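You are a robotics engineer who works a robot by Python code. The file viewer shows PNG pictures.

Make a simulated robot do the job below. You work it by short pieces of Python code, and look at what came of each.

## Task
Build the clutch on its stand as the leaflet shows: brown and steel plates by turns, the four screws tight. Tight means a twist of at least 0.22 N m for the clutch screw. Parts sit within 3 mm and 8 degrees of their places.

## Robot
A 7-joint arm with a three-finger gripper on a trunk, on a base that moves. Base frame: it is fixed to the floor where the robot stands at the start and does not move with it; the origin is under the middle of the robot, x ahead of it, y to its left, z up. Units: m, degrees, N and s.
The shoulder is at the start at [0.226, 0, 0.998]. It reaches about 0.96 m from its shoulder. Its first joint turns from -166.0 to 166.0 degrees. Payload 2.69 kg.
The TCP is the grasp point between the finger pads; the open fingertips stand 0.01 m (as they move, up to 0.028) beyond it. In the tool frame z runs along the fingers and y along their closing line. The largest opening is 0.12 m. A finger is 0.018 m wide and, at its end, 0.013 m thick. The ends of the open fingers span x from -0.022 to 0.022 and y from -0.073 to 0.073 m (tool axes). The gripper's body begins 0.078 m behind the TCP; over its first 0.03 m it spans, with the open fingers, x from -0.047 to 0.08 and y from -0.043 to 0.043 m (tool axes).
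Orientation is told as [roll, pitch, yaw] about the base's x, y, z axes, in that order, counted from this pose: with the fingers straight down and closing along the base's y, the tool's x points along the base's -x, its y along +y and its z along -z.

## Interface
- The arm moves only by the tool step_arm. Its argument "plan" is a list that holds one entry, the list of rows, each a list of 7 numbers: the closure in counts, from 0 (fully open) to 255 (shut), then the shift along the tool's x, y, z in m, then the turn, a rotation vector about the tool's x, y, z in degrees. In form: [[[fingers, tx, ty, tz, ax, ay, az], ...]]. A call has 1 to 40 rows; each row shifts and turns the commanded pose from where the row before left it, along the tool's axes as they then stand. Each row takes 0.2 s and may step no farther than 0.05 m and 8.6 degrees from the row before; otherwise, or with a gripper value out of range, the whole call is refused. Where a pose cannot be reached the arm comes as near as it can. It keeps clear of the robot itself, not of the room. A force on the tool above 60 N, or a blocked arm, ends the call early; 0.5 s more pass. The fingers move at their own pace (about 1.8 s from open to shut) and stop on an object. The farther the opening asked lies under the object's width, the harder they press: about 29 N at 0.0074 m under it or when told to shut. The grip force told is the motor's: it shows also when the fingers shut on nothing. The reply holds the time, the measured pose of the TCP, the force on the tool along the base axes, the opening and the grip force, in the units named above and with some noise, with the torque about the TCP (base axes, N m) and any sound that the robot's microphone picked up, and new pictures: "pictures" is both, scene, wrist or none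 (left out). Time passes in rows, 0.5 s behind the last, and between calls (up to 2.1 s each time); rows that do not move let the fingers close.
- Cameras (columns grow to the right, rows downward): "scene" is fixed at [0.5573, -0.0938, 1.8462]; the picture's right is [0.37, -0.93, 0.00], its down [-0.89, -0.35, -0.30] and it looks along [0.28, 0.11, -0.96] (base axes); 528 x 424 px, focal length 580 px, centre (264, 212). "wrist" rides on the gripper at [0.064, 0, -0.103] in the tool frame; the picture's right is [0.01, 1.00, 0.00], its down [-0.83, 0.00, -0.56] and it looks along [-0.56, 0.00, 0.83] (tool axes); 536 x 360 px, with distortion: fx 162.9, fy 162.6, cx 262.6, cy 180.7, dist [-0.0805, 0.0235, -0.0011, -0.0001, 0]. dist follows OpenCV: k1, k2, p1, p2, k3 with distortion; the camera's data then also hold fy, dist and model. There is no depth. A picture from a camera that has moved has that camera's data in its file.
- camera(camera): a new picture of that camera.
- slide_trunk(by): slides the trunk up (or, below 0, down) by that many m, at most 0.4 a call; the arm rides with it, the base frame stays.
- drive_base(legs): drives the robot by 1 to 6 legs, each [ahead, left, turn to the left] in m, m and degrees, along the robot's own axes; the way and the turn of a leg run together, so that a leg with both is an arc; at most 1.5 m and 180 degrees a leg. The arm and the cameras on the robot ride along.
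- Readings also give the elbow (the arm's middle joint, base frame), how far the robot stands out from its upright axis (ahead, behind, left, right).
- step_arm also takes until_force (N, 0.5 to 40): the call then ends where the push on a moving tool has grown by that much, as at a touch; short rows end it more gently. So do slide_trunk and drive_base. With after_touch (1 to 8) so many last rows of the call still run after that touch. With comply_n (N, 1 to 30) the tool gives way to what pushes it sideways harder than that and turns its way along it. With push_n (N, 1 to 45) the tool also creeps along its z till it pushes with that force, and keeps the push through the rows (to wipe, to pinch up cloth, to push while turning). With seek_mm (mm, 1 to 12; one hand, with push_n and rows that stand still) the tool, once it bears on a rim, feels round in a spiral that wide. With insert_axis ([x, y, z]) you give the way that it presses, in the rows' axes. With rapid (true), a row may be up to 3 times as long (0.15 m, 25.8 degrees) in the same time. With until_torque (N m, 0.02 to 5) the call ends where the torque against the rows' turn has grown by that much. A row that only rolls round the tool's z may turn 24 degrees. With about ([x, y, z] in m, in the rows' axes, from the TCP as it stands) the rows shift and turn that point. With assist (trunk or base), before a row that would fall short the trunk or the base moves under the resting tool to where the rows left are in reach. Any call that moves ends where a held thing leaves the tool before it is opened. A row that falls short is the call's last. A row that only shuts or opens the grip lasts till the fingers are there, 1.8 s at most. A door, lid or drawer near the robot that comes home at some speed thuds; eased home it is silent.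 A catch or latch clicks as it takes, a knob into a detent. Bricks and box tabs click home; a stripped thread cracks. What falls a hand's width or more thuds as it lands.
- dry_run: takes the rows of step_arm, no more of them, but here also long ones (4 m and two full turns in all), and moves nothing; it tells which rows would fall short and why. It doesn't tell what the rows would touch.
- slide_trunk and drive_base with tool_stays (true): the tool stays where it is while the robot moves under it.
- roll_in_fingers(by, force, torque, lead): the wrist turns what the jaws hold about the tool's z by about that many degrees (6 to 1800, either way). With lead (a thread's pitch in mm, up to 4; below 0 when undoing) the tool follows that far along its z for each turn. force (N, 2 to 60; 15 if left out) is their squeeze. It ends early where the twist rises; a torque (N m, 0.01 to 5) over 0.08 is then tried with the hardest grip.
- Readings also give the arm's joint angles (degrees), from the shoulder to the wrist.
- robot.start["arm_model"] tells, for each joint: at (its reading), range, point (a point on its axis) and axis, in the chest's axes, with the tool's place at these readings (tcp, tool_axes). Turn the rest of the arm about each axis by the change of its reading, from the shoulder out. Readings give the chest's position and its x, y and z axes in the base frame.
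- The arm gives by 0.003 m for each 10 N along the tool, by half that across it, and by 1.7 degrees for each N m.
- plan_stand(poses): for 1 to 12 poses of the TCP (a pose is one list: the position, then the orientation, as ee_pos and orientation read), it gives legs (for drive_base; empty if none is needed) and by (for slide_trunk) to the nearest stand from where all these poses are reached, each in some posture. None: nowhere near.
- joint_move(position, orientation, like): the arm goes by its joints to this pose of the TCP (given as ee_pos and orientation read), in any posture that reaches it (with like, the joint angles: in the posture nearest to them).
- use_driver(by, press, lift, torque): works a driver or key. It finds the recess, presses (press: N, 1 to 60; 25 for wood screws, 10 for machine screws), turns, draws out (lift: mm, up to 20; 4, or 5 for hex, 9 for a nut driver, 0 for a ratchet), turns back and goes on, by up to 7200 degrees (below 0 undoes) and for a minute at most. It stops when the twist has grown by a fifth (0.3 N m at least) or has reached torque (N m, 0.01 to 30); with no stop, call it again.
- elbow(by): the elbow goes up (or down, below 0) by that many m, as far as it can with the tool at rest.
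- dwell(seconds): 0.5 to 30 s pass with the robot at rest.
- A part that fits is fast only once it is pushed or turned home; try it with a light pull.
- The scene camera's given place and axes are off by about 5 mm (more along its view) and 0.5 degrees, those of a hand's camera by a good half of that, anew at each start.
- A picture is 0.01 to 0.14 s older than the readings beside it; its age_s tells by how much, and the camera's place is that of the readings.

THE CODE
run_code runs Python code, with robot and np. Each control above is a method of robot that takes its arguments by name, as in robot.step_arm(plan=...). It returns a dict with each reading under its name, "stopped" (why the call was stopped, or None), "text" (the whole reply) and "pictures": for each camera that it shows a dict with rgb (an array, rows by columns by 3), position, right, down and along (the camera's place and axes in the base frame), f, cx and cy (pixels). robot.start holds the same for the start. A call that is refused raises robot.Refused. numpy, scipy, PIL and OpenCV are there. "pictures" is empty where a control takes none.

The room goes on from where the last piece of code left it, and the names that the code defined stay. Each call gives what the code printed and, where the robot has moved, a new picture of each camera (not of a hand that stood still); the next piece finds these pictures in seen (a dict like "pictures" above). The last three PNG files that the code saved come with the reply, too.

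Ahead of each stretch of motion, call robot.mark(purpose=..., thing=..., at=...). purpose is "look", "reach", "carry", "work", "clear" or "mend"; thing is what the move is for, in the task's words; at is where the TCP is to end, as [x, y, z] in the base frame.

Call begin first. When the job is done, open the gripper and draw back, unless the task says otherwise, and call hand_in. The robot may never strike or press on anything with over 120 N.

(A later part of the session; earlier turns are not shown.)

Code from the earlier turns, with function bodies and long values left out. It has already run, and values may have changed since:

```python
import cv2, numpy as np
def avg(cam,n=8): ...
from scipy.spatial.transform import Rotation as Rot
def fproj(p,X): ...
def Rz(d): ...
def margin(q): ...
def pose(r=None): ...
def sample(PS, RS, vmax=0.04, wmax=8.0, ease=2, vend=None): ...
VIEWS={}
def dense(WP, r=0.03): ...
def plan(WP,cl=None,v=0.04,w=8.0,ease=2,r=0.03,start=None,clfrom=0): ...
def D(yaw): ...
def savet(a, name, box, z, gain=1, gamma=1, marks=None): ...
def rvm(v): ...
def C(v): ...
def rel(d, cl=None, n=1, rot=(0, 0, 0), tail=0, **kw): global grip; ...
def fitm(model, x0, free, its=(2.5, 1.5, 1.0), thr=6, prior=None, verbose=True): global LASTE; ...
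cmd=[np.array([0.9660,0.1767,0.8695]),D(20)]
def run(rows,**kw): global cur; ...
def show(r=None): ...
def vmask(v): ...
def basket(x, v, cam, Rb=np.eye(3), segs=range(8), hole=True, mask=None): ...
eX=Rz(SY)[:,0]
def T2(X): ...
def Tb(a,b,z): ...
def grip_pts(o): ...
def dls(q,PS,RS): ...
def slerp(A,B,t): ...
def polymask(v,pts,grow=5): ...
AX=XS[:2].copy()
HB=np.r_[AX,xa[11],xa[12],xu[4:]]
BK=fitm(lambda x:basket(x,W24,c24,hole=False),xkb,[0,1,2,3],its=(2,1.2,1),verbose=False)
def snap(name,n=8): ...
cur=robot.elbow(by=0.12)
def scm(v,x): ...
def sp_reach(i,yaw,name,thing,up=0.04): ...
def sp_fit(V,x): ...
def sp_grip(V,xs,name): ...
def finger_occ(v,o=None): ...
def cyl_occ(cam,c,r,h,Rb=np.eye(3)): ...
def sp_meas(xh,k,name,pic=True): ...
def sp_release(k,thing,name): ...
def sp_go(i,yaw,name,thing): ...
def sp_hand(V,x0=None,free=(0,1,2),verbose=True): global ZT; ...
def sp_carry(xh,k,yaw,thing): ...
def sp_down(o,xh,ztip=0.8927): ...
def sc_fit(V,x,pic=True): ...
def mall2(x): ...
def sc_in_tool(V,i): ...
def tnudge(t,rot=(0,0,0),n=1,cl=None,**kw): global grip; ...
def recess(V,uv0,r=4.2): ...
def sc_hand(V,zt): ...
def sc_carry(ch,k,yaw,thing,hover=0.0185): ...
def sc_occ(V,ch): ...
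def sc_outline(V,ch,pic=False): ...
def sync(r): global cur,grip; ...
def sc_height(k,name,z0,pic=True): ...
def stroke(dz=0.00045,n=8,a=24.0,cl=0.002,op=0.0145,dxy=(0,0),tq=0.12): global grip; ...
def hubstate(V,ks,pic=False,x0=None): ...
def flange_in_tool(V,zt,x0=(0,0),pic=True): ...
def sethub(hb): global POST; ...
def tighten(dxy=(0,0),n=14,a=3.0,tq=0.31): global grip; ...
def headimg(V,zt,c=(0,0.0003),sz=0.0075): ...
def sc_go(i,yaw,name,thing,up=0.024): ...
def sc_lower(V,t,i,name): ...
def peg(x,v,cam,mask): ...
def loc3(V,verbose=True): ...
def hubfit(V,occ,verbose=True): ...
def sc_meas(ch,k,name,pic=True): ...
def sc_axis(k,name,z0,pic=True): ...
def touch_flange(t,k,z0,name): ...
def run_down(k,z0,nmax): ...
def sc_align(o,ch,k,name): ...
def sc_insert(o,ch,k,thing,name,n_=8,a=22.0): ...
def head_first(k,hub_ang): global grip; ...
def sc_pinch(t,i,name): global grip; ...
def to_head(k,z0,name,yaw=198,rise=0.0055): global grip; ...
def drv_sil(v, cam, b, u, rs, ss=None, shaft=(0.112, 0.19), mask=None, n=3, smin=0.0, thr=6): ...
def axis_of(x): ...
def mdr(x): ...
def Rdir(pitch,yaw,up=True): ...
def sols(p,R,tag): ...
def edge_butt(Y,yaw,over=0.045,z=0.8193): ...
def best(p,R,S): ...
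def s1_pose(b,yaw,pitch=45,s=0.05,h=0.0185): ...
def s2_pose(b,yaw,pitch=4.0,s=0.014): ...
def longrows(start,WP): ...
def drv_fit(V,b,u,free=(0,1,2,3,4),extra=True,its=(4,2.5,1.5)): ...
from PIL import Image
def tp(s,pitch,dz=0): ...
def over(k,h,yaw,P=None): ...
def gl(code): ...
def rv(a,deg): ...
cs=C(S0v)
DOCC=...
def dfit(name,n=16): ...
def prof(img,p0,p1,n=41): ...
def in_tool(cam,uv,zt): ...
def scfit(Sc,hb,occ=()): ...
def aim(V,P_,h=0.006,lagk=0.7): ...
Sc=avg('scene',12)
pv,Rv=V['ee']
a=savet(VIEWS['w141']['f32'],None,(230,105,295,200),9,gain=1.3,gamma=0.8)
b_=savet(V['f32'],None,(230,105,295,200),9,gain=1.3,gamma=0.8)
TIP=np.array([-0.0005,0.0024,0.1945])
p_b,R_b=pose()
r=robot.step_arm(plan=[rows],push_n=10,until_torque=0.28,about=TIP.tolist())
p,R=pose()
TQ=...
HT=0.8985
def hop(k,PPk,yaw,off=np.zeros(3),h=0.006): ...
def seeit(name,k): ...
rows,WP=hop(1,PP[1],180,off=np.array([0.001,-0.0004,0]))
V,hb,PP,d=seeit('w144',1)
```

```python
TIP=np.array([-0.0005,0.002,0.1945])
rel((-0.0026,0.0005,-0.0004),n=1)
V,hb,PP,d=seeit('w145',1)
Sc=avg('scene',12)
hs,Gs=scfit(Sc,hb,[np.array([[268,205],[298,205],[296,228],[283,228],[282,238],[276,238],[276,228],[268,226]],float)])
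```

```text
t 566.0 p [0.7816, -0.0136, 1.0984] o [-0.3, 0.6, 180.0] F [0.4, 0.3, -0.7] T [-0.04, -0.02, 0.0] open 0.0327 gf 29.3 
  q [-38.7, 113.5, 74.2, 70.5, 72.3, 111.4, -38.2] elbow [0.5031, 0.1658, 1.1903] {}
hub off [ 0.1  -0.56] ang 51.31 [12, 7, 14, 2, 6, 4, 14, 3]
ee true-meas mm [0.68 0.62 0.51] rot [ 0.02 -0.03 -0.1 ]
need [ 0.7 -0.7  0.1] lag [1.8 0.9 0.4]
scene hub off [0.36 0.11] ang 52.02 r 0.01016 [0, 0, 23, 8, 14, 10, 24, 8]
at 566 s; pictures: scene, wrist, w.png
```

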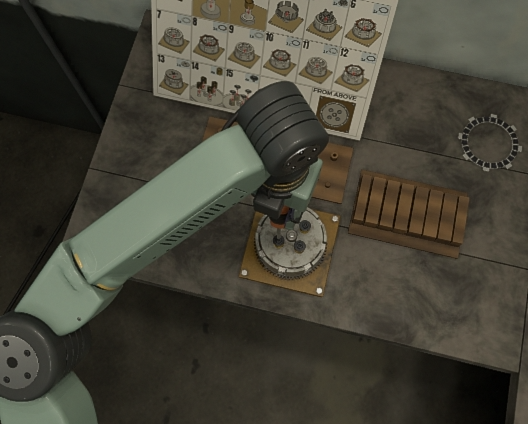

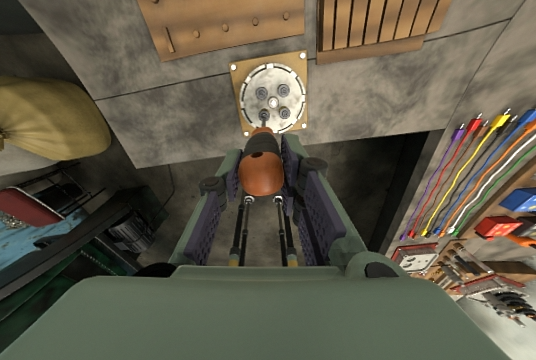

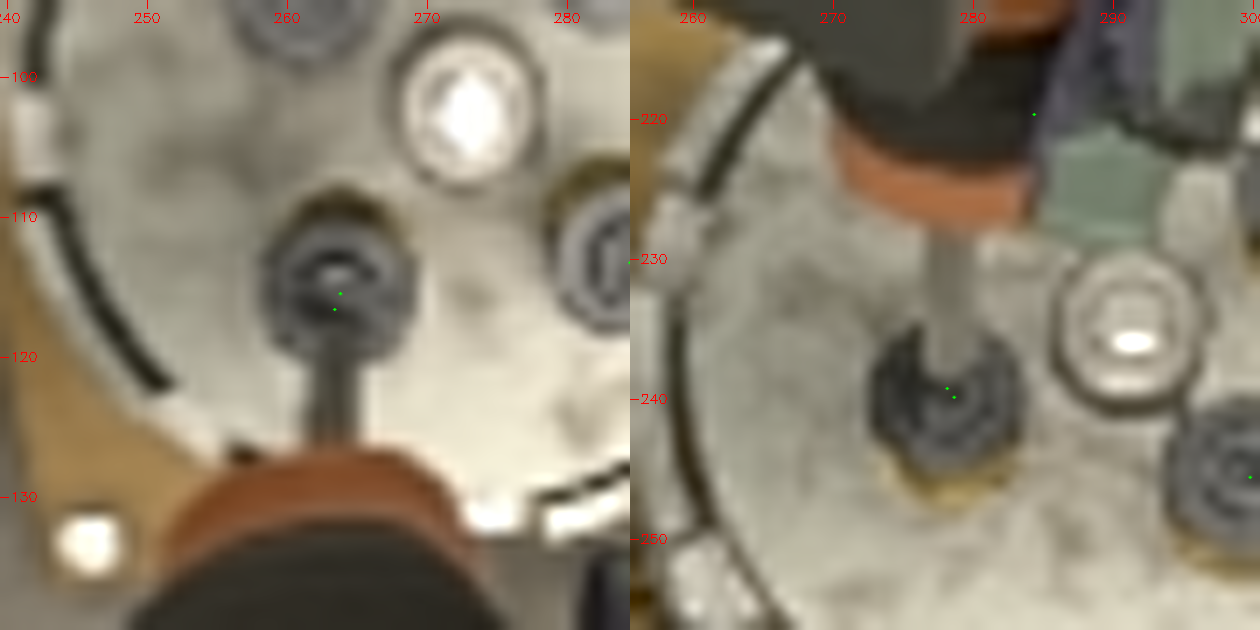

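```python
def after(name,k):
    V,hb,G,PP=dfit(name);pv,Rv=V['ee'];print('post in tool',(Rv.T@(np.r_[PP[k][:2],HT-0.003]-pv)).round(4),'tip z',(pv+Rv@TIP)[2].round(4))
    Sc=avg('scene',12)
    a=savet(V['f32'],None,(230,100,295,200),8,gain=1.1,gamma=0.9)
    b_=savet(Sc['f32'],None,(255,185,335,285),8,gain=1.6,gamma=0.8)
    Image.fromarray(np.hstack([a,b_])).save('w.png');return V,hb,PP,Sc
r=robot.use_driver(by=540,press=10,lift=4,torque=0.36)
print(r['text'].split('chest axes')[1]);sync(r)
V,hb,PP,Sc=after('w146',1)
```

```text
: [[1.0, 0.0023, 0.0003], [-0.0023, 1.0, 0.0001], [-0.0003, -0.0001, 1.0]]
turned: 48.0
stopped: the twist has grown
t 587.4 p [0.7811, -0.0145, 1.0892] o [-1.6, -0.3, 79.0] F [0.1, -1.1, 1.1] T [-0.12, 0.07, 0.04] open 0.0327 gf 29.4 
  q [-38.4, 108.4, 68.2, 73.4, 78.2, 114.1, 60.1] elbow [0.5112, 0.169, 1.1616] {'turned': 48.0}
   the twist has grown
hub off [-0.54  0.65] ang 51.88 [14, 7, 14, 7, 6, 7, 14, 6]
ee true-meas mm [-0.88 -0.14  2.17] rot [ 0.    0.04 -0.  ]
post in tool [-0.0007  0.002   0.1959] tip z 0.8969
at 587 s; pictures: scene, wrist, w.png
```

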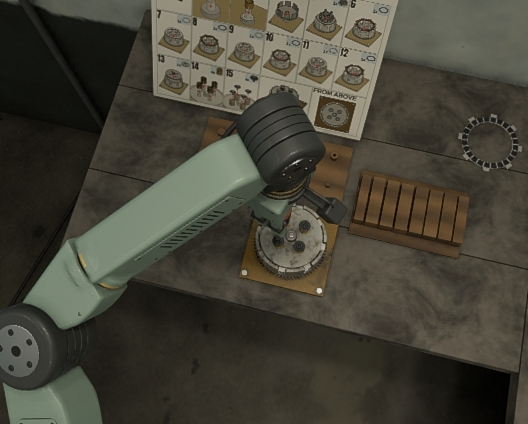

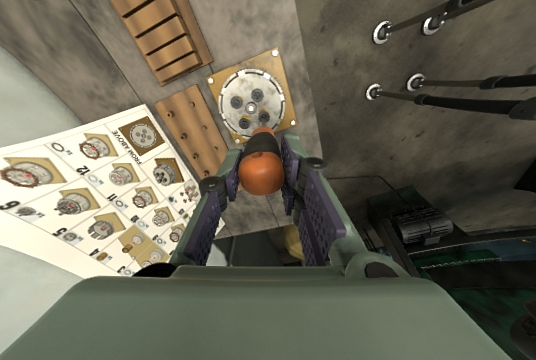

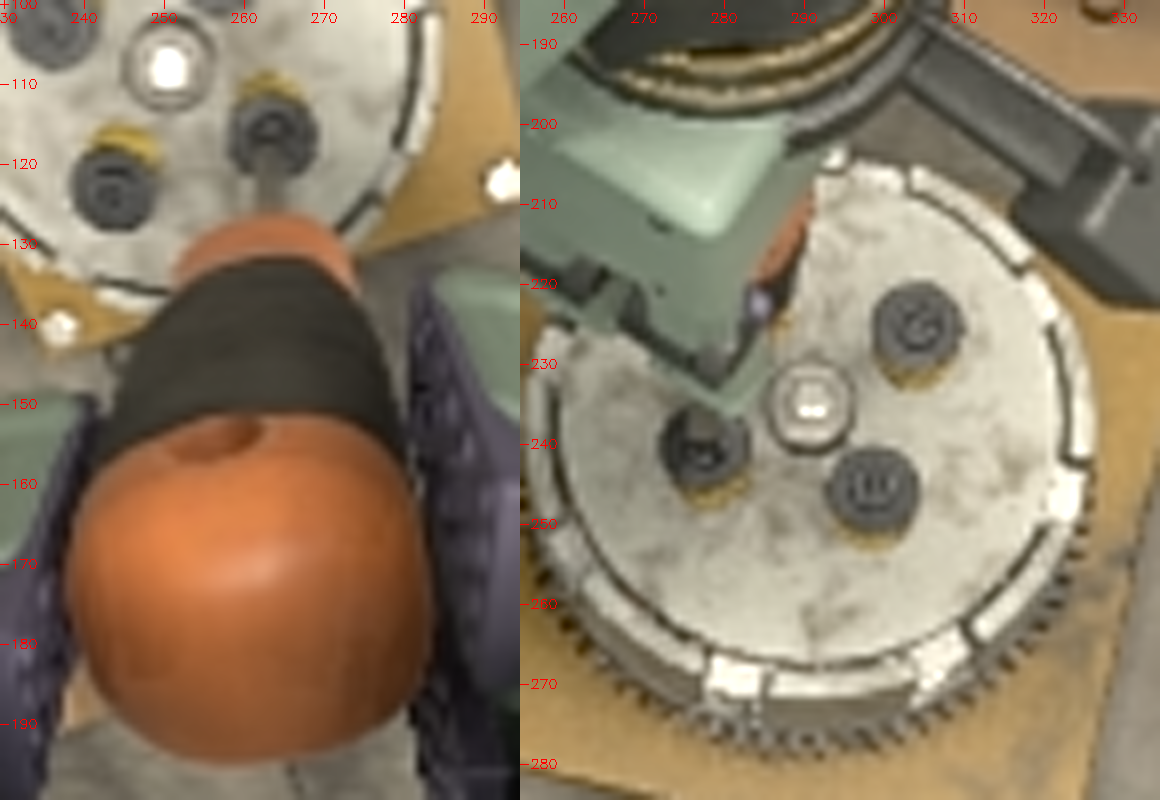

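```python
TIP=np.array([-0.0006,0.002,0.1945])
rows,WP=hop(0,PP[0],180,off=np.array([0.0005,-0.0003,-0.0005]))
print(len(rows),robot.dry_run(plan=[rows])['text'])
robot.mark(purpose='work',thing='clutch screw 3 (tighten with the screwdriver)',at=WP[-1][0].tolist())
run(rows);show()
V,hb,PP,d=seeit('w147',0)
```

```text
16 every row is in reach
t 591.0 p [0.8219, -0.0076, 1.1005] o [0.2, 0.0, -179.8] F [0.2, 0.6, -1.0] T [-0.02, 0.04, 0.01] open 0.0327 gf 29.2 
  q [-32.3, 116.4, 82.7, 56.9, 70.5, 109.7, -29.9] elbow [0.513, 0.132, 1.2032] {}
hub off [1.09 0.4 ] ang 48.75 [6, 7, 0, 0, 0, 0, 14, 3]
ee true-meas mm [-0.68  0.18 -0.22] rot [0.01 0.03 0.07]
need [ 2.5 -0.3 -1.3] lag [-0.3  0.1 -1.4]
at 591 s; pictures: scene, wrist, w.png
```

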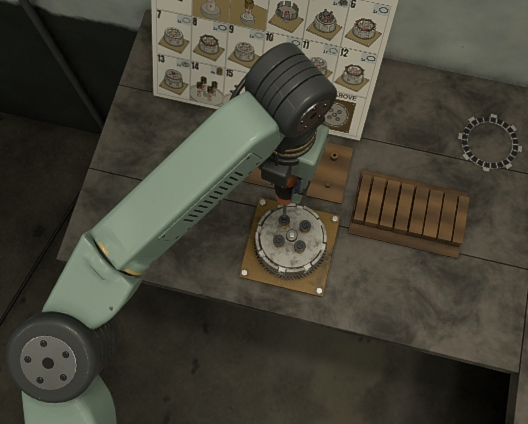

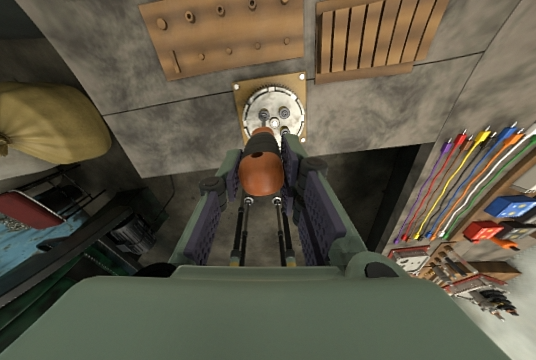

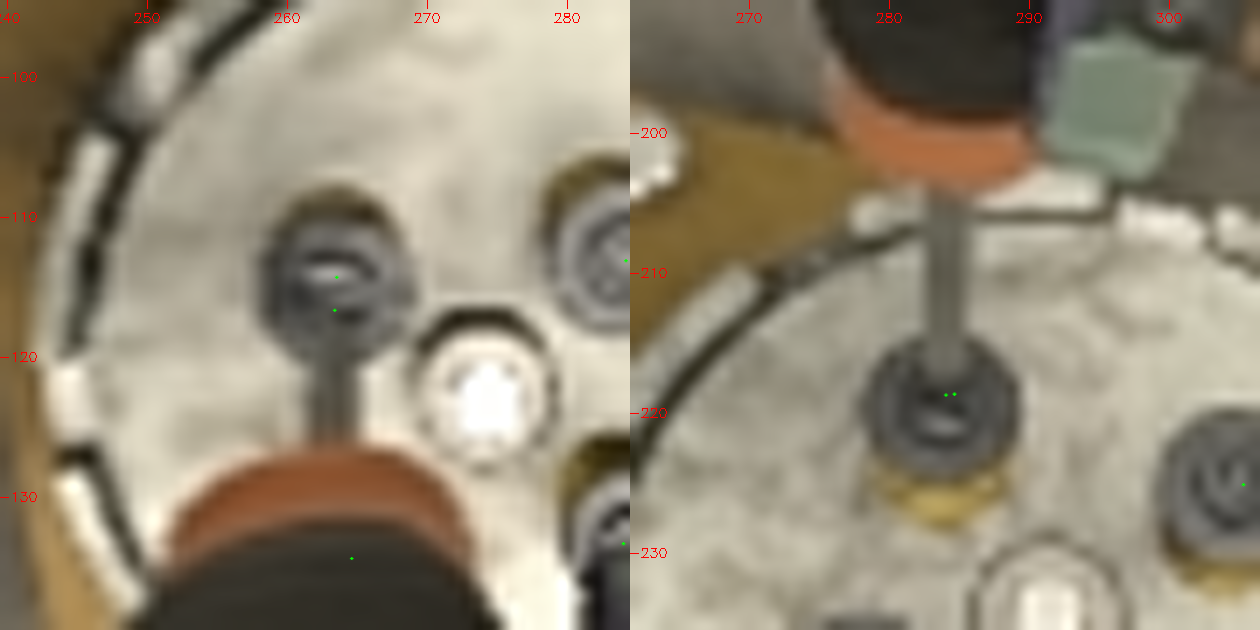

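```python
r=robot.use_driver(by=540,press=10,lift=4,torque=0.36)
print(r['text'].split('chest axes')[1]);sync(r)
V,hb,PP,Sc=after('w148',0)
```

```text
: [[1.0, 0.0023, 0.0001], [-0.0023, 1.0, 0.0002], [-0.0001, -0.0002, 1.0]]
turned: 4.0
stopped: the twist has grown
t 611.4 p [0.8184, -0.0096, 1.091] o [-1.2, 0.6, 126.8] F [0.0, 0.0, -0.2] T [-0.04, 0.02, 0.0] open 0.0327 gf 28.8 
  q [-33.8, 113.8, 78.7, 61.4, 74.4, 109.6, 20.6] elbow [0.5174, 0.1396, 1.1892] {'turned': 4.0}
   the twist has grown
hub off [-0.09 -0.05] ang 50.36 [7, 5, 14, 2, 8, 3, 14, 7]
ee true-meas mm [ 0.58 -0.49  0.15] rot [-0.02 -0.02  0.03]
post in tool [-0.0005  0.0023  0.1957] tip z 0.8967
at 611 s; pictures: scene, wrist, w.png
```

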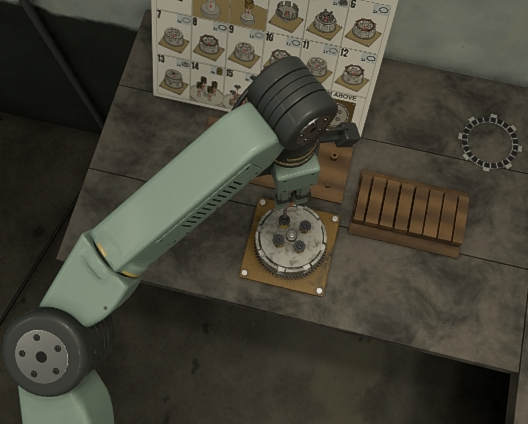

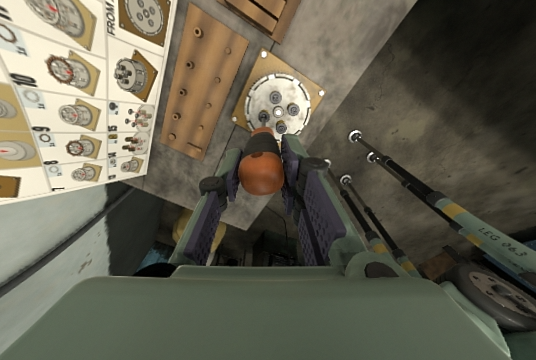

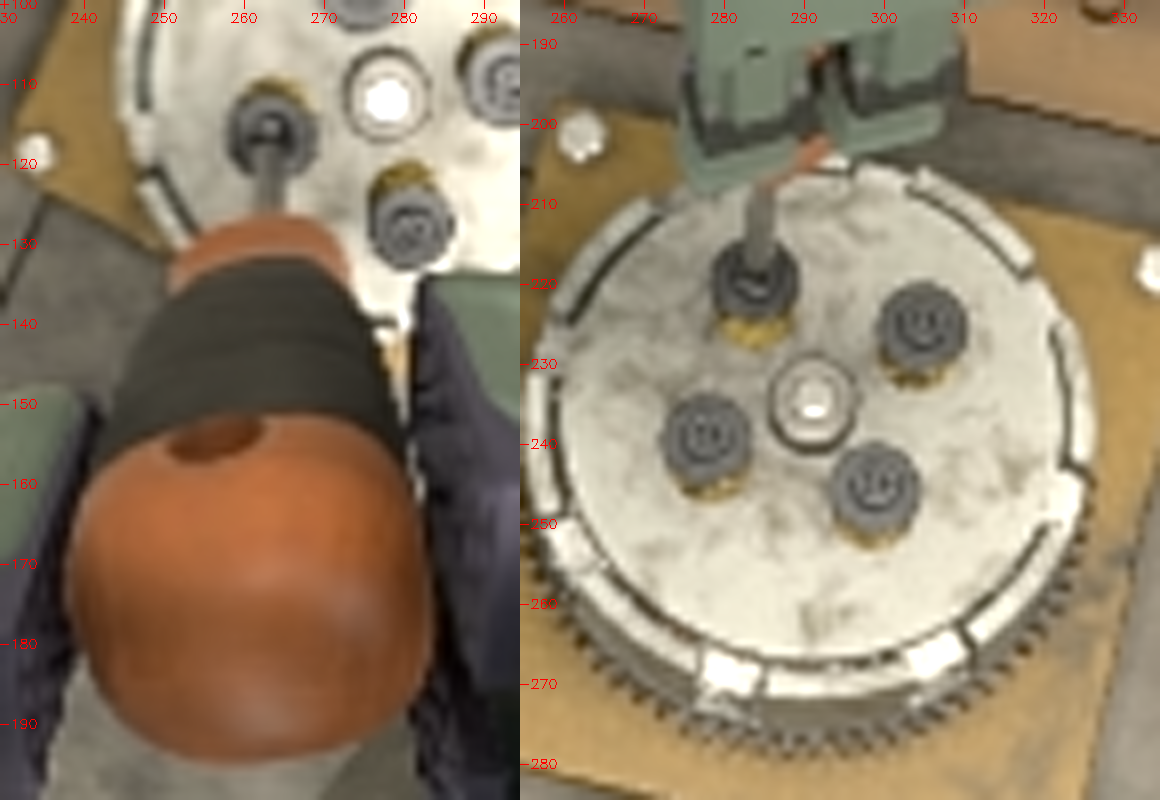

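```python
hs,Gs=scfit(Sc,hb,[np.array([[281,200],[288,200],[287,218],[281,218]],float)])
TIP=np.array([-0.0005,0.0021,0.1945])
rows,WP=hop(2,PP[2],180,off=np.array([0.0003,-0.0002,-0.0005]))
print(len(rows),robot.dry_run(plan=[rows])['text'])
robot.mark(purpose='work',thing='clutch screw 4 (tighten with the screwdriver)',at=WP[-1][0].tolist())
run(rows);show()
V,hb,PP,d=seeit('w149',2)
```

```text
scene hub off [0.94 0.42] ang 50.28 r 0.00998 [15, 12, 24, 7, 24, 10, 24, 8]
10 every row is in reach
t 613.9 p [0.7894, -0.0503, 1.1001] o [0.1, 0.1, 179.8] F [0.2, -0.7, -1.1] T [0.0, -0.01, 0.0] open 0.0327 gf 29.0 
  q [-34.4, 117.8, 81.0, 67.5, 66.7, 107.7, -38.7] elbow [0.5074, 0.1384, 1.212] {}
hub off [0.37 0.08] ang 50.89 [14, 6, 6, 4, 14, 3, 14, 7]
ee true-meas mm [0.78 0.76 0.77] rot [ 0.02 -0.02 -0.04]
need [-1.2  1.5 -1.9] lag [-0.3  1.3 -1.1]
at 614 s; pictures: scene, wrist, w.png
```

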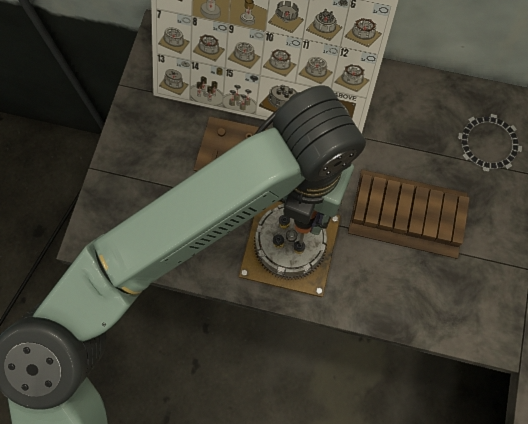

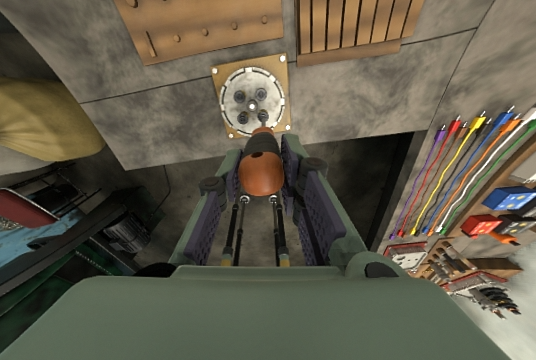

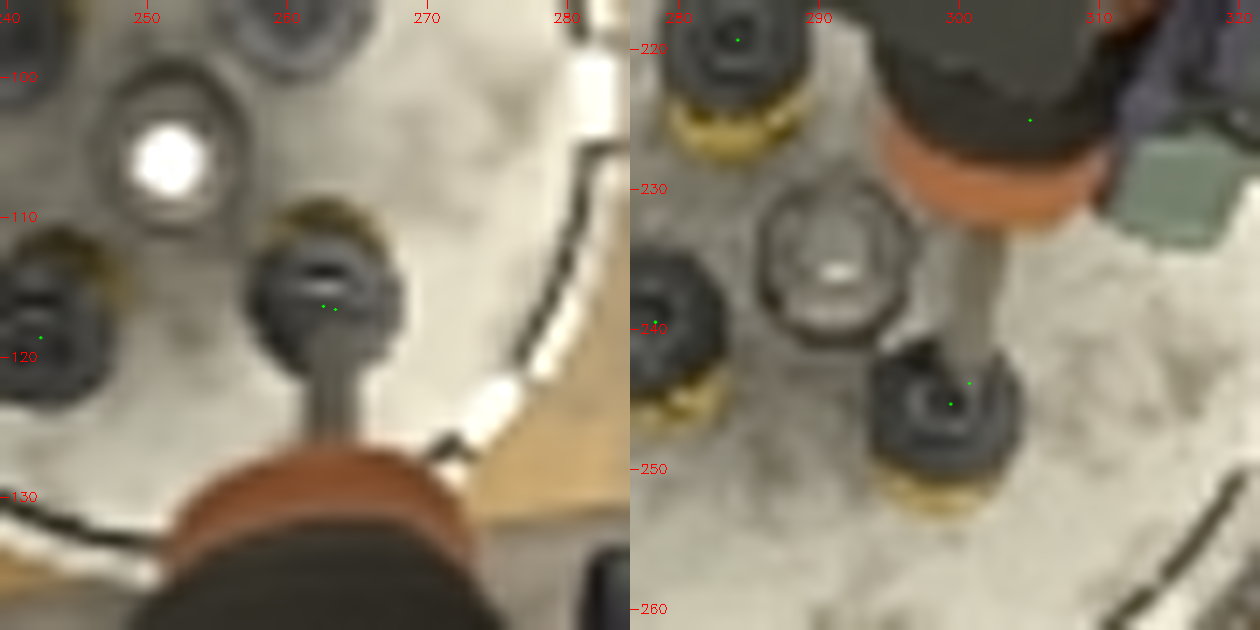

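```python
rel((-0.0008,0.0007,-0.0012),n=1)
V,hb,PP,d=seeit('w150',2)
```

```text
t 614.3 p [0.7892, -0.0477, 1.0987] o [0.0, 0.1, 179.8] F [-0.6, 0.8, -1.8] T [0.02, 0.02, 0.0] open 0.0327 gf 29.6 
  q [-34.8, 117.7, 80.9, 67.9, 66.7, 107.5, -38.6] elbow [0.5027, 0.1409, 1.2116] {}
hub off [0.63 0.25] ang 51.04 [13, 5, 6, 4, 14, 4, 13, 7]
ee true-meas mm [ 0.38 -0.14  0.48] rot [-0.   -0.02 -0.05]
need [-0.3 -0.3 -0.2] lag [-0.9 -0.6 -0.9]
at 614 s; pictures: scene, wrist, w.png
```

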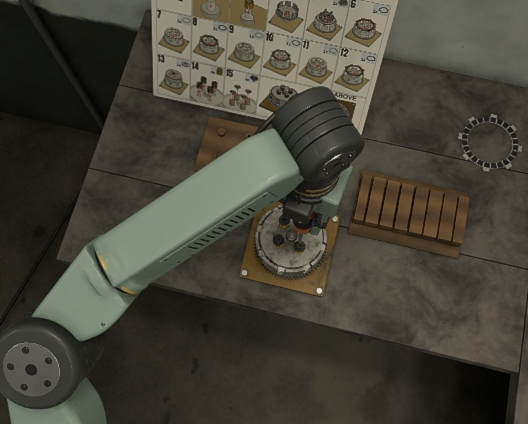

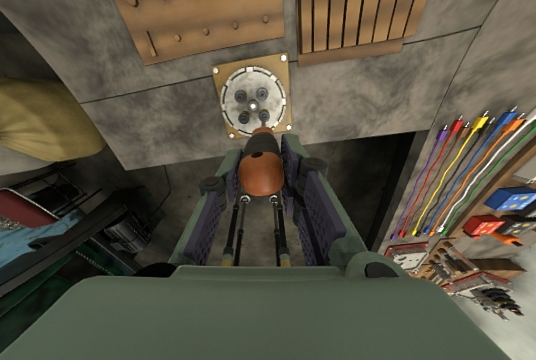

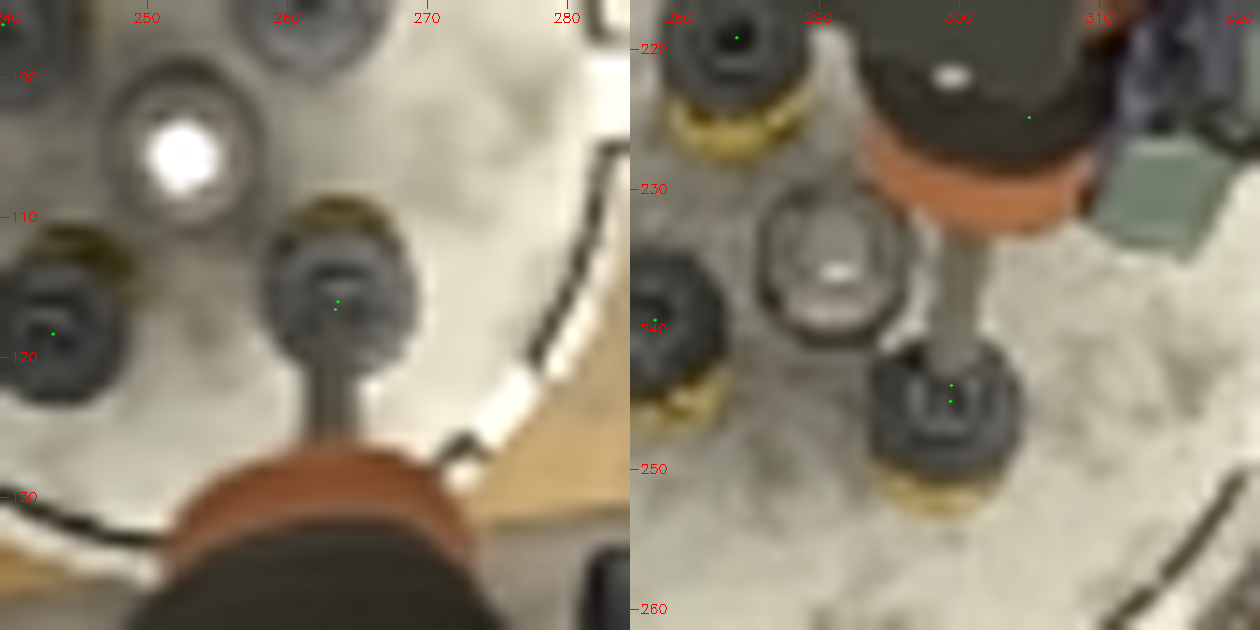

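```python
r=robot.use_driver(by=540,press=10,lift=4,torque=0.36)
print(r['text'].split('chest axes')[1]);sync(r)
V,hb,PP,Sc=after('w151',2)
```

```text
: [[1.0, 0.0023, 0.0001], [-0.0023, 1.0, 0.0], [-0.0001, 0.0, 1.0]]
turned: 5.0
stopped: the twist has grown
t 632.6 p [0.7875, -0.05, 1.0911] o [-0.6, 0.9, 162.5] F [0.4, 0.7, 0.2] T [0.04, -0.09, 0.01] open 0.0327 gf 29.0 
  q [-35.5, 116.2, 79.3, 70.4, 68.5, 107.3, -23.0] elbow [0.5083, 0.1457, 1.2044] {'turned': 5.0}
   the twist has grown
hub off [-0.19  0.29] ang 50.36 [14, 4, 6, 4, 11, 5, 14, 7]
ee true-meas mm [-1.48 -0.08  0.22] rot [-0.02  0.02 -0.03]
post in tool [-0.0011  0.0013  0.1958] tip z 0.8968
at 633 s; pictures: scene, wrist, w.png
```

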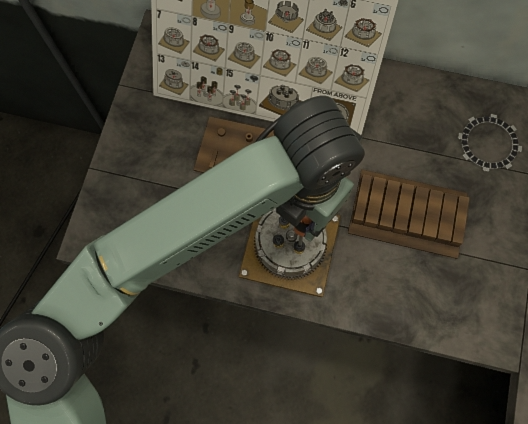

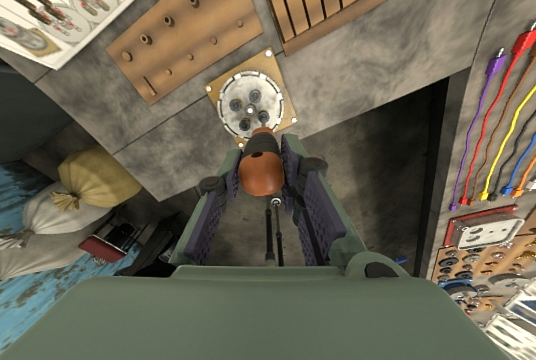

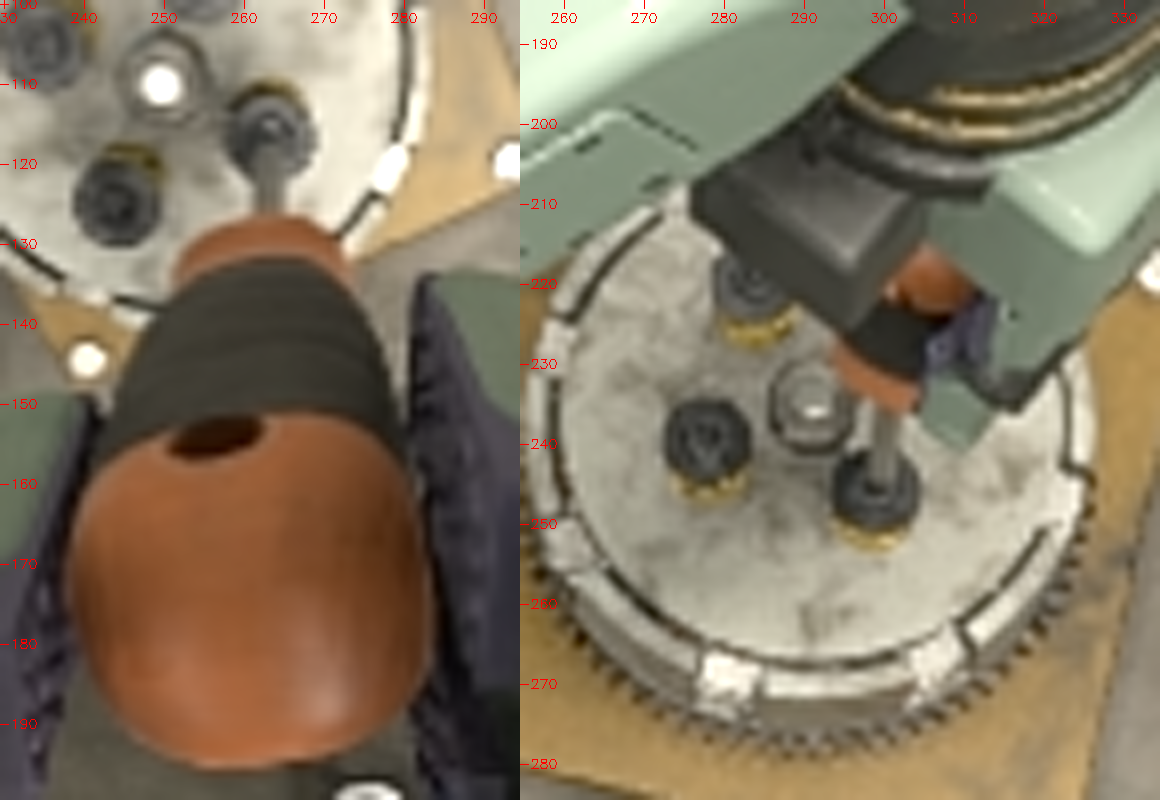

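```python
p_b,R_b=pose()
rows=[[255.,0,0,0,0,0,0]]*2+[[255.,0,0,0,0,0,1.0]]*24
r=robot.step_arm(plan=[rows],push_n=10,until_torque=0.31,about=TIP.tolist())
print(r['text'].split('chest axes')[1]);sync(r)
p,R=pose();print('moved',((p-p_b)*1e3).round(1),'rot',np.degrees(Rot.from_matrix(R_b.T@R).as_rotvec()).round(1),'torque about z',np.array(r['wrist_torque'])@R[:,2])
V,hb,PP,Sc=after('w152',2)
```

```text
: [[1.0, 0.0023, 0.0001], [-0.0023, 1.0, 0.0], [-0.0001, 0.0, 1.0]]
stopped in row 8: the torque grew by the amount asked; the commanded pose is now the measured one
t 634.6 p [0.7866, -0.0504, 1.0899] o [-0.8, 0.6, 159.4] F [0.2, 0.3, -0.2] T [0.0, -0.01, 0.14] open 0.0327 gf 28.2 
  q [-35.3, 116.1, 79.1, 70.5, 68.9, 107.4, -20.0] elbow [0.5087, 0.1441, 1.2045] {}
   stopped in row 8: the torque grew by the amount asked; the commanded pose is now the measured one
moved [-0.9 -0.4 -1.2] rot [ 0.2 -0.3  3.1] torque about z -0.14007253163475275
hub off [0.19 0.24] ang 50.08 [14, 5, 6, 3, 11, 6, 14, 7]
ee true-meas mm [ 0.4  -0.48  1.65] rot [-0.02 -0.02 -0.1 ]
post in tool [-0.0012  0.0014  0.196 ] tip z 0.897
at 635 s; pictures: scene, wrist, w.png
```

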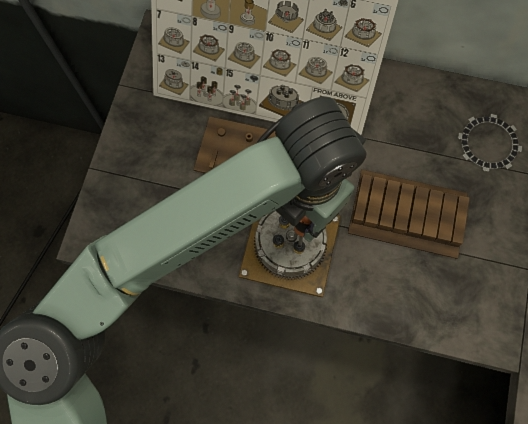

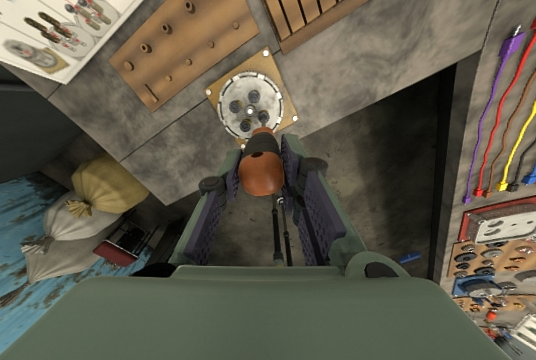

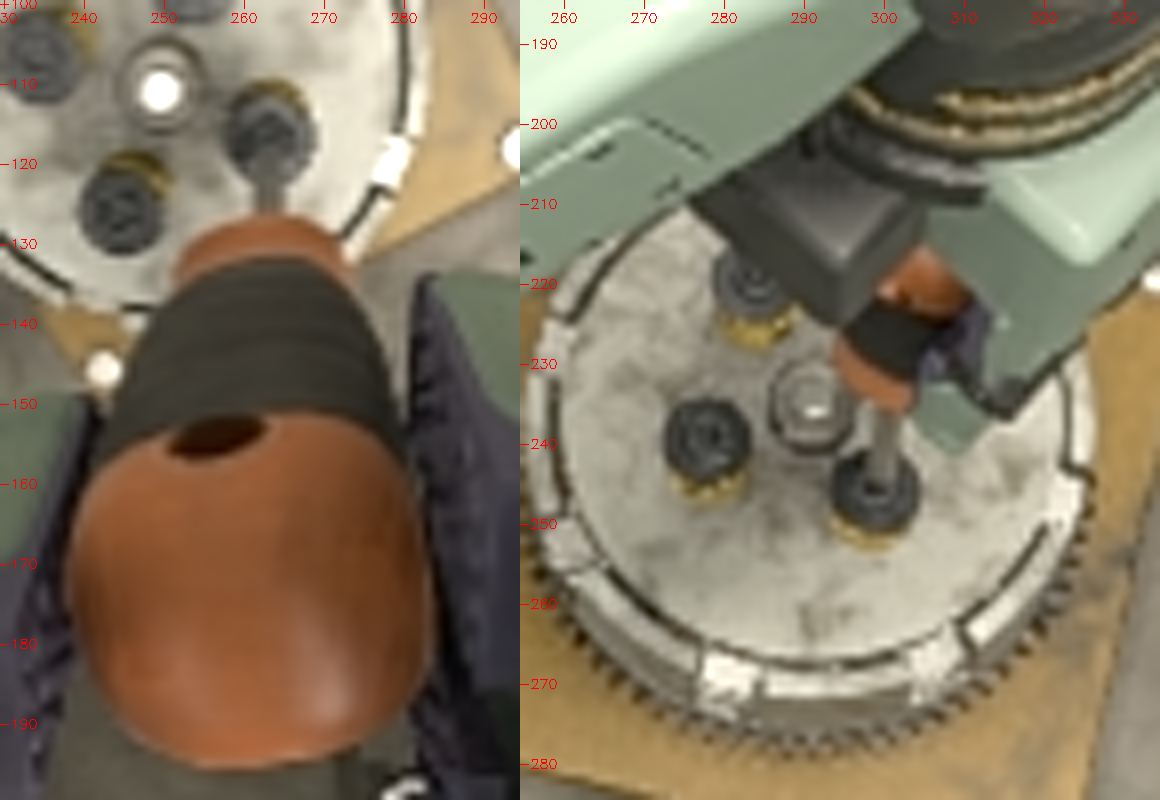

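```python
print(BK,HB)
def bkfit(name):
    V=VIEWS[name];occ=list(finger_occ(V))+DOCC;mk=vmask(V)&polymask(V,occ,3);cam=C(V)
    mod=lambda x:basket(x,V,cam,hole=False,mask=mk)
    x=fitm(mod,BK.copy(),[0,1,3],its=(2.5,1.5,1),verbose=False);print(name,((x[:2]-AX)*1e3).round(2),x[2:].round(5),sum(int(e[2].sum()) for e in LASTE));return x,mod(x)
for nm in('w140','w145','w146','w150','w152'):
    try: xb,Gb=bkfit(nm)
    except Exception as e: print(nm,e)
savet(V['f32'],'w.png',(205,65,300,150),11,gain=1.0,gamma=1,marks=[fproj(C(V),g['P']) for g in Gb])
```

```text
[ 0.8045 -0.0293  0.8713  0.0089  0.0571  0.0621  0.0075  0.0342  0.0117] [ 0.8046 -0.0305  0.8961  0.0512  0.0261  0.0028  0.0484  0.0535  0.0279  0.0411  0.0051  0.0341  0.028 ]
w140 [-0.61  0.47] [0.8713 0.0069 0.0571 0.0621 0.0075 0.0342 0.0117] 142
w145 [-0.5   0.18] [0.8713 0.0066 0.0571 0.0621 0.0075 0.0342 0.0117] 170
w146 [-0.07  0.75] [0.8713 0.0063 0.0571 0.0621 0.0075 0.0342 0.0117] 163
w150 [-0.31  0.38] [0.8713 0.005  0.0571 0.0621 0.0075 0.0342 0.0117] 169
w152 [-0.43  0.72] [0.8713 0.0049 0.0571 0.0621 0.0075 0.0342 0.0117] 162
at 635 s; pictures: w.png
```

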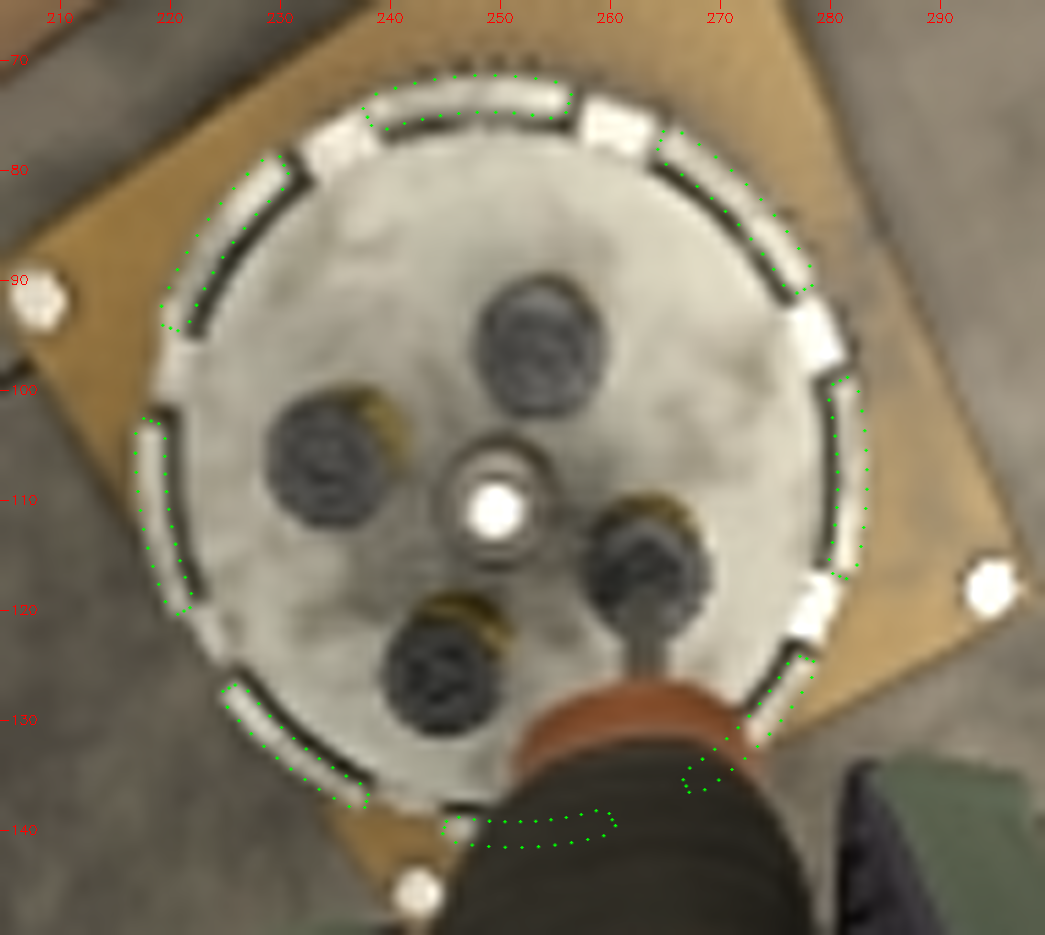

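```python
TIP=np.array([-0.0008,0.0018,0.1945])
def lay(yaw,Xb=-0.066,Yb=-0.347,pitch=7.0,dz=0.0):
    R=Rdir(pitch,yaw);b=Tb(Xb,Yb,0);pt=b+Rz(yaw)[:,0]*0.0131;pt[2]=0.8035-(R@TIP)[2]+dz
    return pt,R
p,R=pose();R1_=R@rvm(np.radians([0,0,-2]))
for yaw in (7.0,4.0):
    L0=lay(yaw);Lp=lay(yaw,dz=0.014);Lq=lay(yaw,dz=0.075,pitch=9)
    WP=[(p+[0,0,0.03],R1_),(np.array([0.765,-0.13,1.115]),slerp(D(165),Rdir(45,5),0.35)),(np.array([0.745,-0.26,1.08]),Rdir(45,5)),Lq,Lp]
    print(yaw,L0[0].round(4),robot.dry_run(plan=[longrows(pose(),WP+[L0,(L0[0]-0.06*L0[1][:,2],L0[1])])])['text'][:300])
    PS,RS=sample(*dense([pose()]+WP+[L0],0.03),0.02,5,0);Q=dls(np.array(cur['joint angles']),PS,RS)
    print(Q[-1].round(),min(map(margin,Q)).round())
    TT=np.array([T2(p_+R_@TIP)[0] for p_,R_ in zip(PS,RS)])
    P_=T2(L0[0]+grip_pts(0.05)@L0[1].T);dd=np.hypot(np.maximum(-0.125-P_[:,0],0),np.maximum(P_[:,2]-0.8005,0));i=np.argsort(dd)[:6];print(np.c_[grip_pts(0.05)[i],dd[i]].round(4))
print(TT[::2].round(3))
```

```text
7.0 [ 0.8033 -0.3816  0.828 ] every row is in reach
[  14.   99.  129.   89.  155.   96. -129.] 0.0
[[-0.022   0.038   0.0278  0.0023]
 [-0.022   0.025   0.0278  0.0023]
 [-0.022   0.025   0.0158  0.0037]
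 [-0.022   0.0405  0.0158  0.0037]
 [-0.022   0.025   0.0038  0.0052]
 [-0.022   0.043   0.0038  0.0052]]
4.0 [ 0.8034 -0.3823  0.828 ] every row is in reach
[  12.   99.  128.   91.  157.   94. -129.] 0.0
[[-0.022   0.038   0.0278  0.0023]
 [-0.022   0.025   0.0278  0.0023]
 [-0.022   0.025   0.0158  0.0037]
 [-0.022   0.0405  0.0158  0.0037]
 [-0.022   0.025   0.0038  0.0052]
 [-0.022   0.043   0.0038  0.0052]]
[[-0.019 -0.018  0.915]
 [-0.012 -0.058  0.925]
 [-0.003 -0.098  0.926]
 [ 0.011 -0.137  0.927]
 [ 0.026 -0.174  0.93 ]
 [ 0.038 -0.209  0.936]
 [ 0.055 -0.241  0.934]
 [ 0.076 -0.266  0.921]
 [ 0.095 -0.291  0.909]
 [ 0.112 -0.316  0.898]
 [ 0.126 -0.34   0.888]
 [ 0.137 -0.36   0.873]
 [ 0.139 -0.365  0.841]
 [ 0.139 -0.365  0.804]]
at 635 s; pictures: scene, wrist
```

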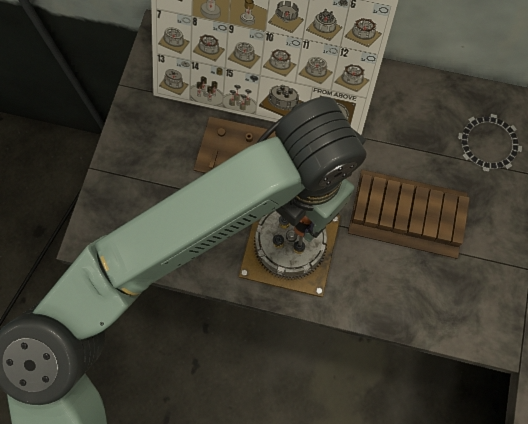

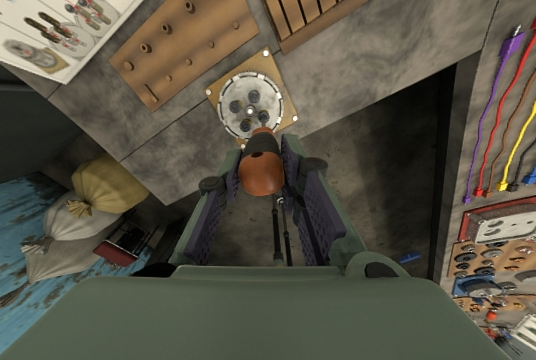

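```python
yaw=7.0;L0=lay(yaw);Lp=lay(yaw,dz=0.016);Lq=lay(yaw,dz=0.075,pitch=9)
Lq=(Lq[0]-0.006*eX,Lq[1])
WP=[(p+[0,0,0.03],R1_),(np.array([0.765,-0.13,1.115]),slerp(D(165),Rdir(45,5),0.35)),(np.array([0.745,-0.26,1.08]),Rdir(45,5)),Lq,Lp]
robot.mark(purpose='carry',thing='screwdriver (back to its place)',at=L0[0].tolist())
rows=longrows((p,R),[(p+[0,0,0.003],R1_),(p+[0,0,0.009],R1_),(p+[0,0,0.018],R1_)])
rows+=plan(WP,None,0.032,6,3,0.03,start=(p+[0,0,0.018],R1_))
d_=robot.dry_run(plan=[rows])['text'];print(len(rows),d_);assert d_.startswith('every')
run(rows);show();p,R=pose();print('err',((p-Lp[0])*1e3).round(1),'lag',((cmd[0]-p)*1e3).round(1),'tip',T2(p+R@TIP).round(4),'pitch',np.degrees(np.arcsin(-R[2,2])).round(2))
V=snap('w153');Sc=avg('scene',12)
hs,Gs=scfit(Sc,hb)
savet(Sc['f32'],'s.png',(235,185,350,300),9,gain=1.5,gamma=0.8)
```

```text
24 every row is in reach
t 640.1 p [0.8013, -0.3812, 0.8437] o [-1.1, 83.1, -174.4] F [0.0, 0.1, -1.6] T [0.0, 0.02, -0.01] open 0.0327 gf 28.4 
  q [10.9, 99.0, 124.8, 92.2, 156.9, 97.1, -126.3] elbow [0.575, -0.1075, 1.0733] {}
err [-2.   0.4 -0.3] lag [ 1.4 -0.3  0.2] tip [[ 0.138  -0.3541  0.8195]] pitch 6.9
scene hub off [0.62 0.26] ang 50.16 r 0.01004 [24, 10, 24, 8, 24, 9, 24, 8]
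at 640 s; pictures: scene, wrist, s.png
```

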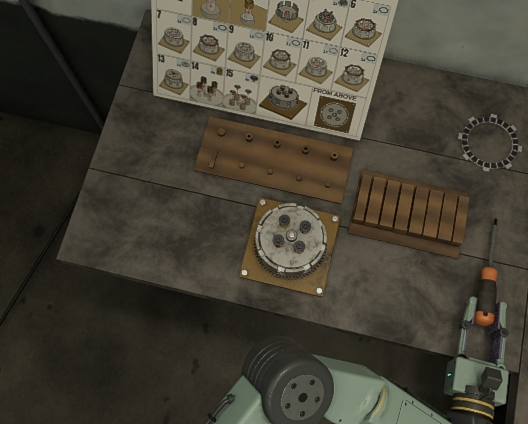

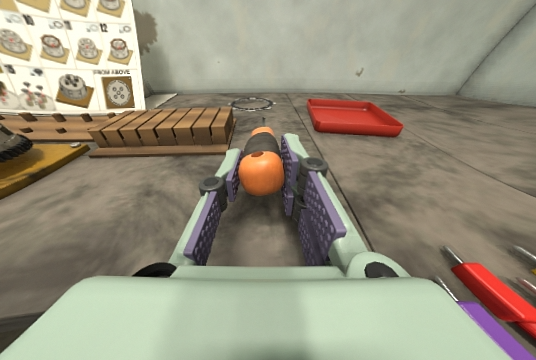

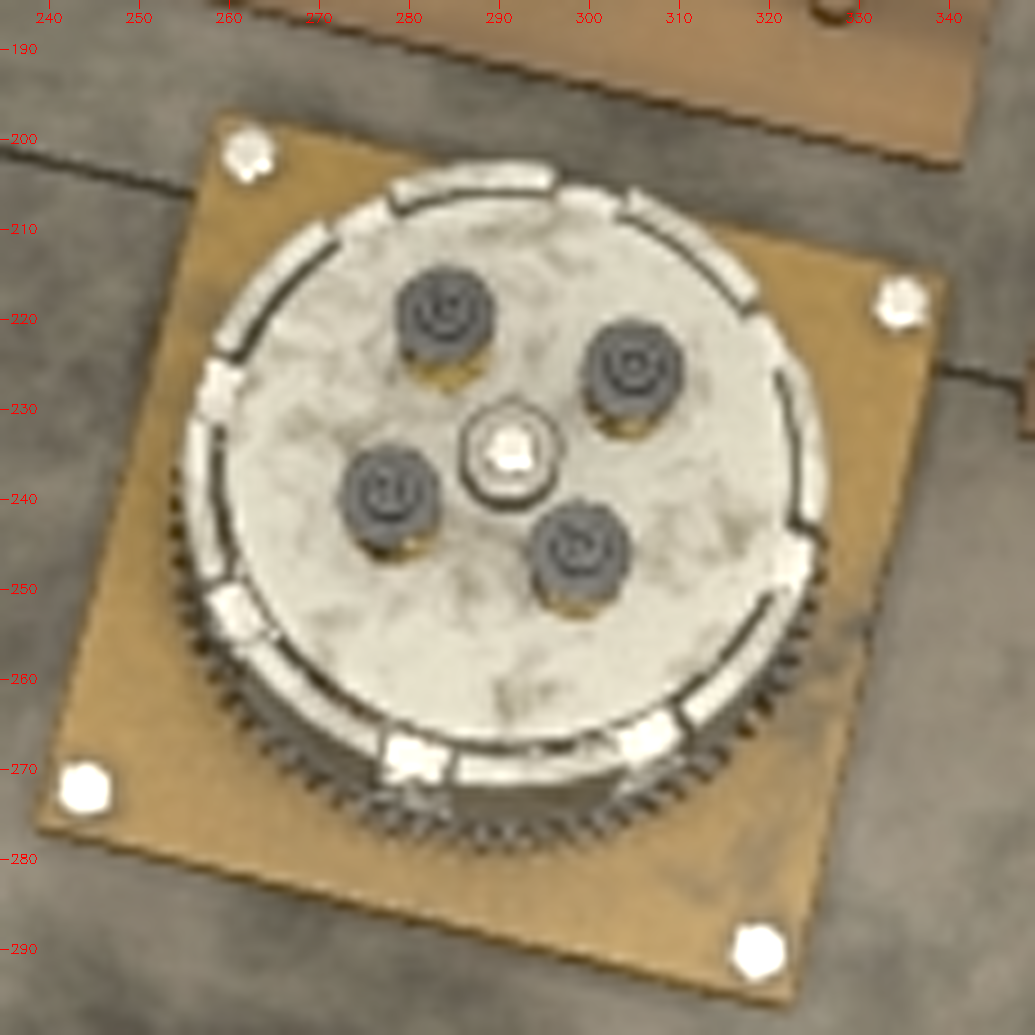

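```python
rel((0.001,0,-0.0165),n=6,until_force=2.0,tail=2)
p,R=pose();print('tip',T2(p+R@TIP).round(4),'pitch',np.degrees(np.arcsin(-R[2,2])).round(2))
V=snap('w154')
savet(V['f32'],'w.png',(170,80,360,280),5,gain=1.2,gamma=0.8)
```

```text
t 641.8 p [0.8026, -0.3813, 0.8304] o [-1.3, 83.1, -174.7] F [0.3, -0.2, -1.5] T [0.0, 0.07, 0.01] open 0.0327 gf 28.9 
  q [11.3, 97.3, 125.7, 91.0, 157.9, 96.9, -127.1] elbow [0.5761, -0.1135, 1.0649] {'mean force': [0.19, 0.3, -0.95]}
tip [[ 0.1393 -0.3548  0.8062]] pitch 6.9
at 642 s; pictures: scene, wrist, w.png
```

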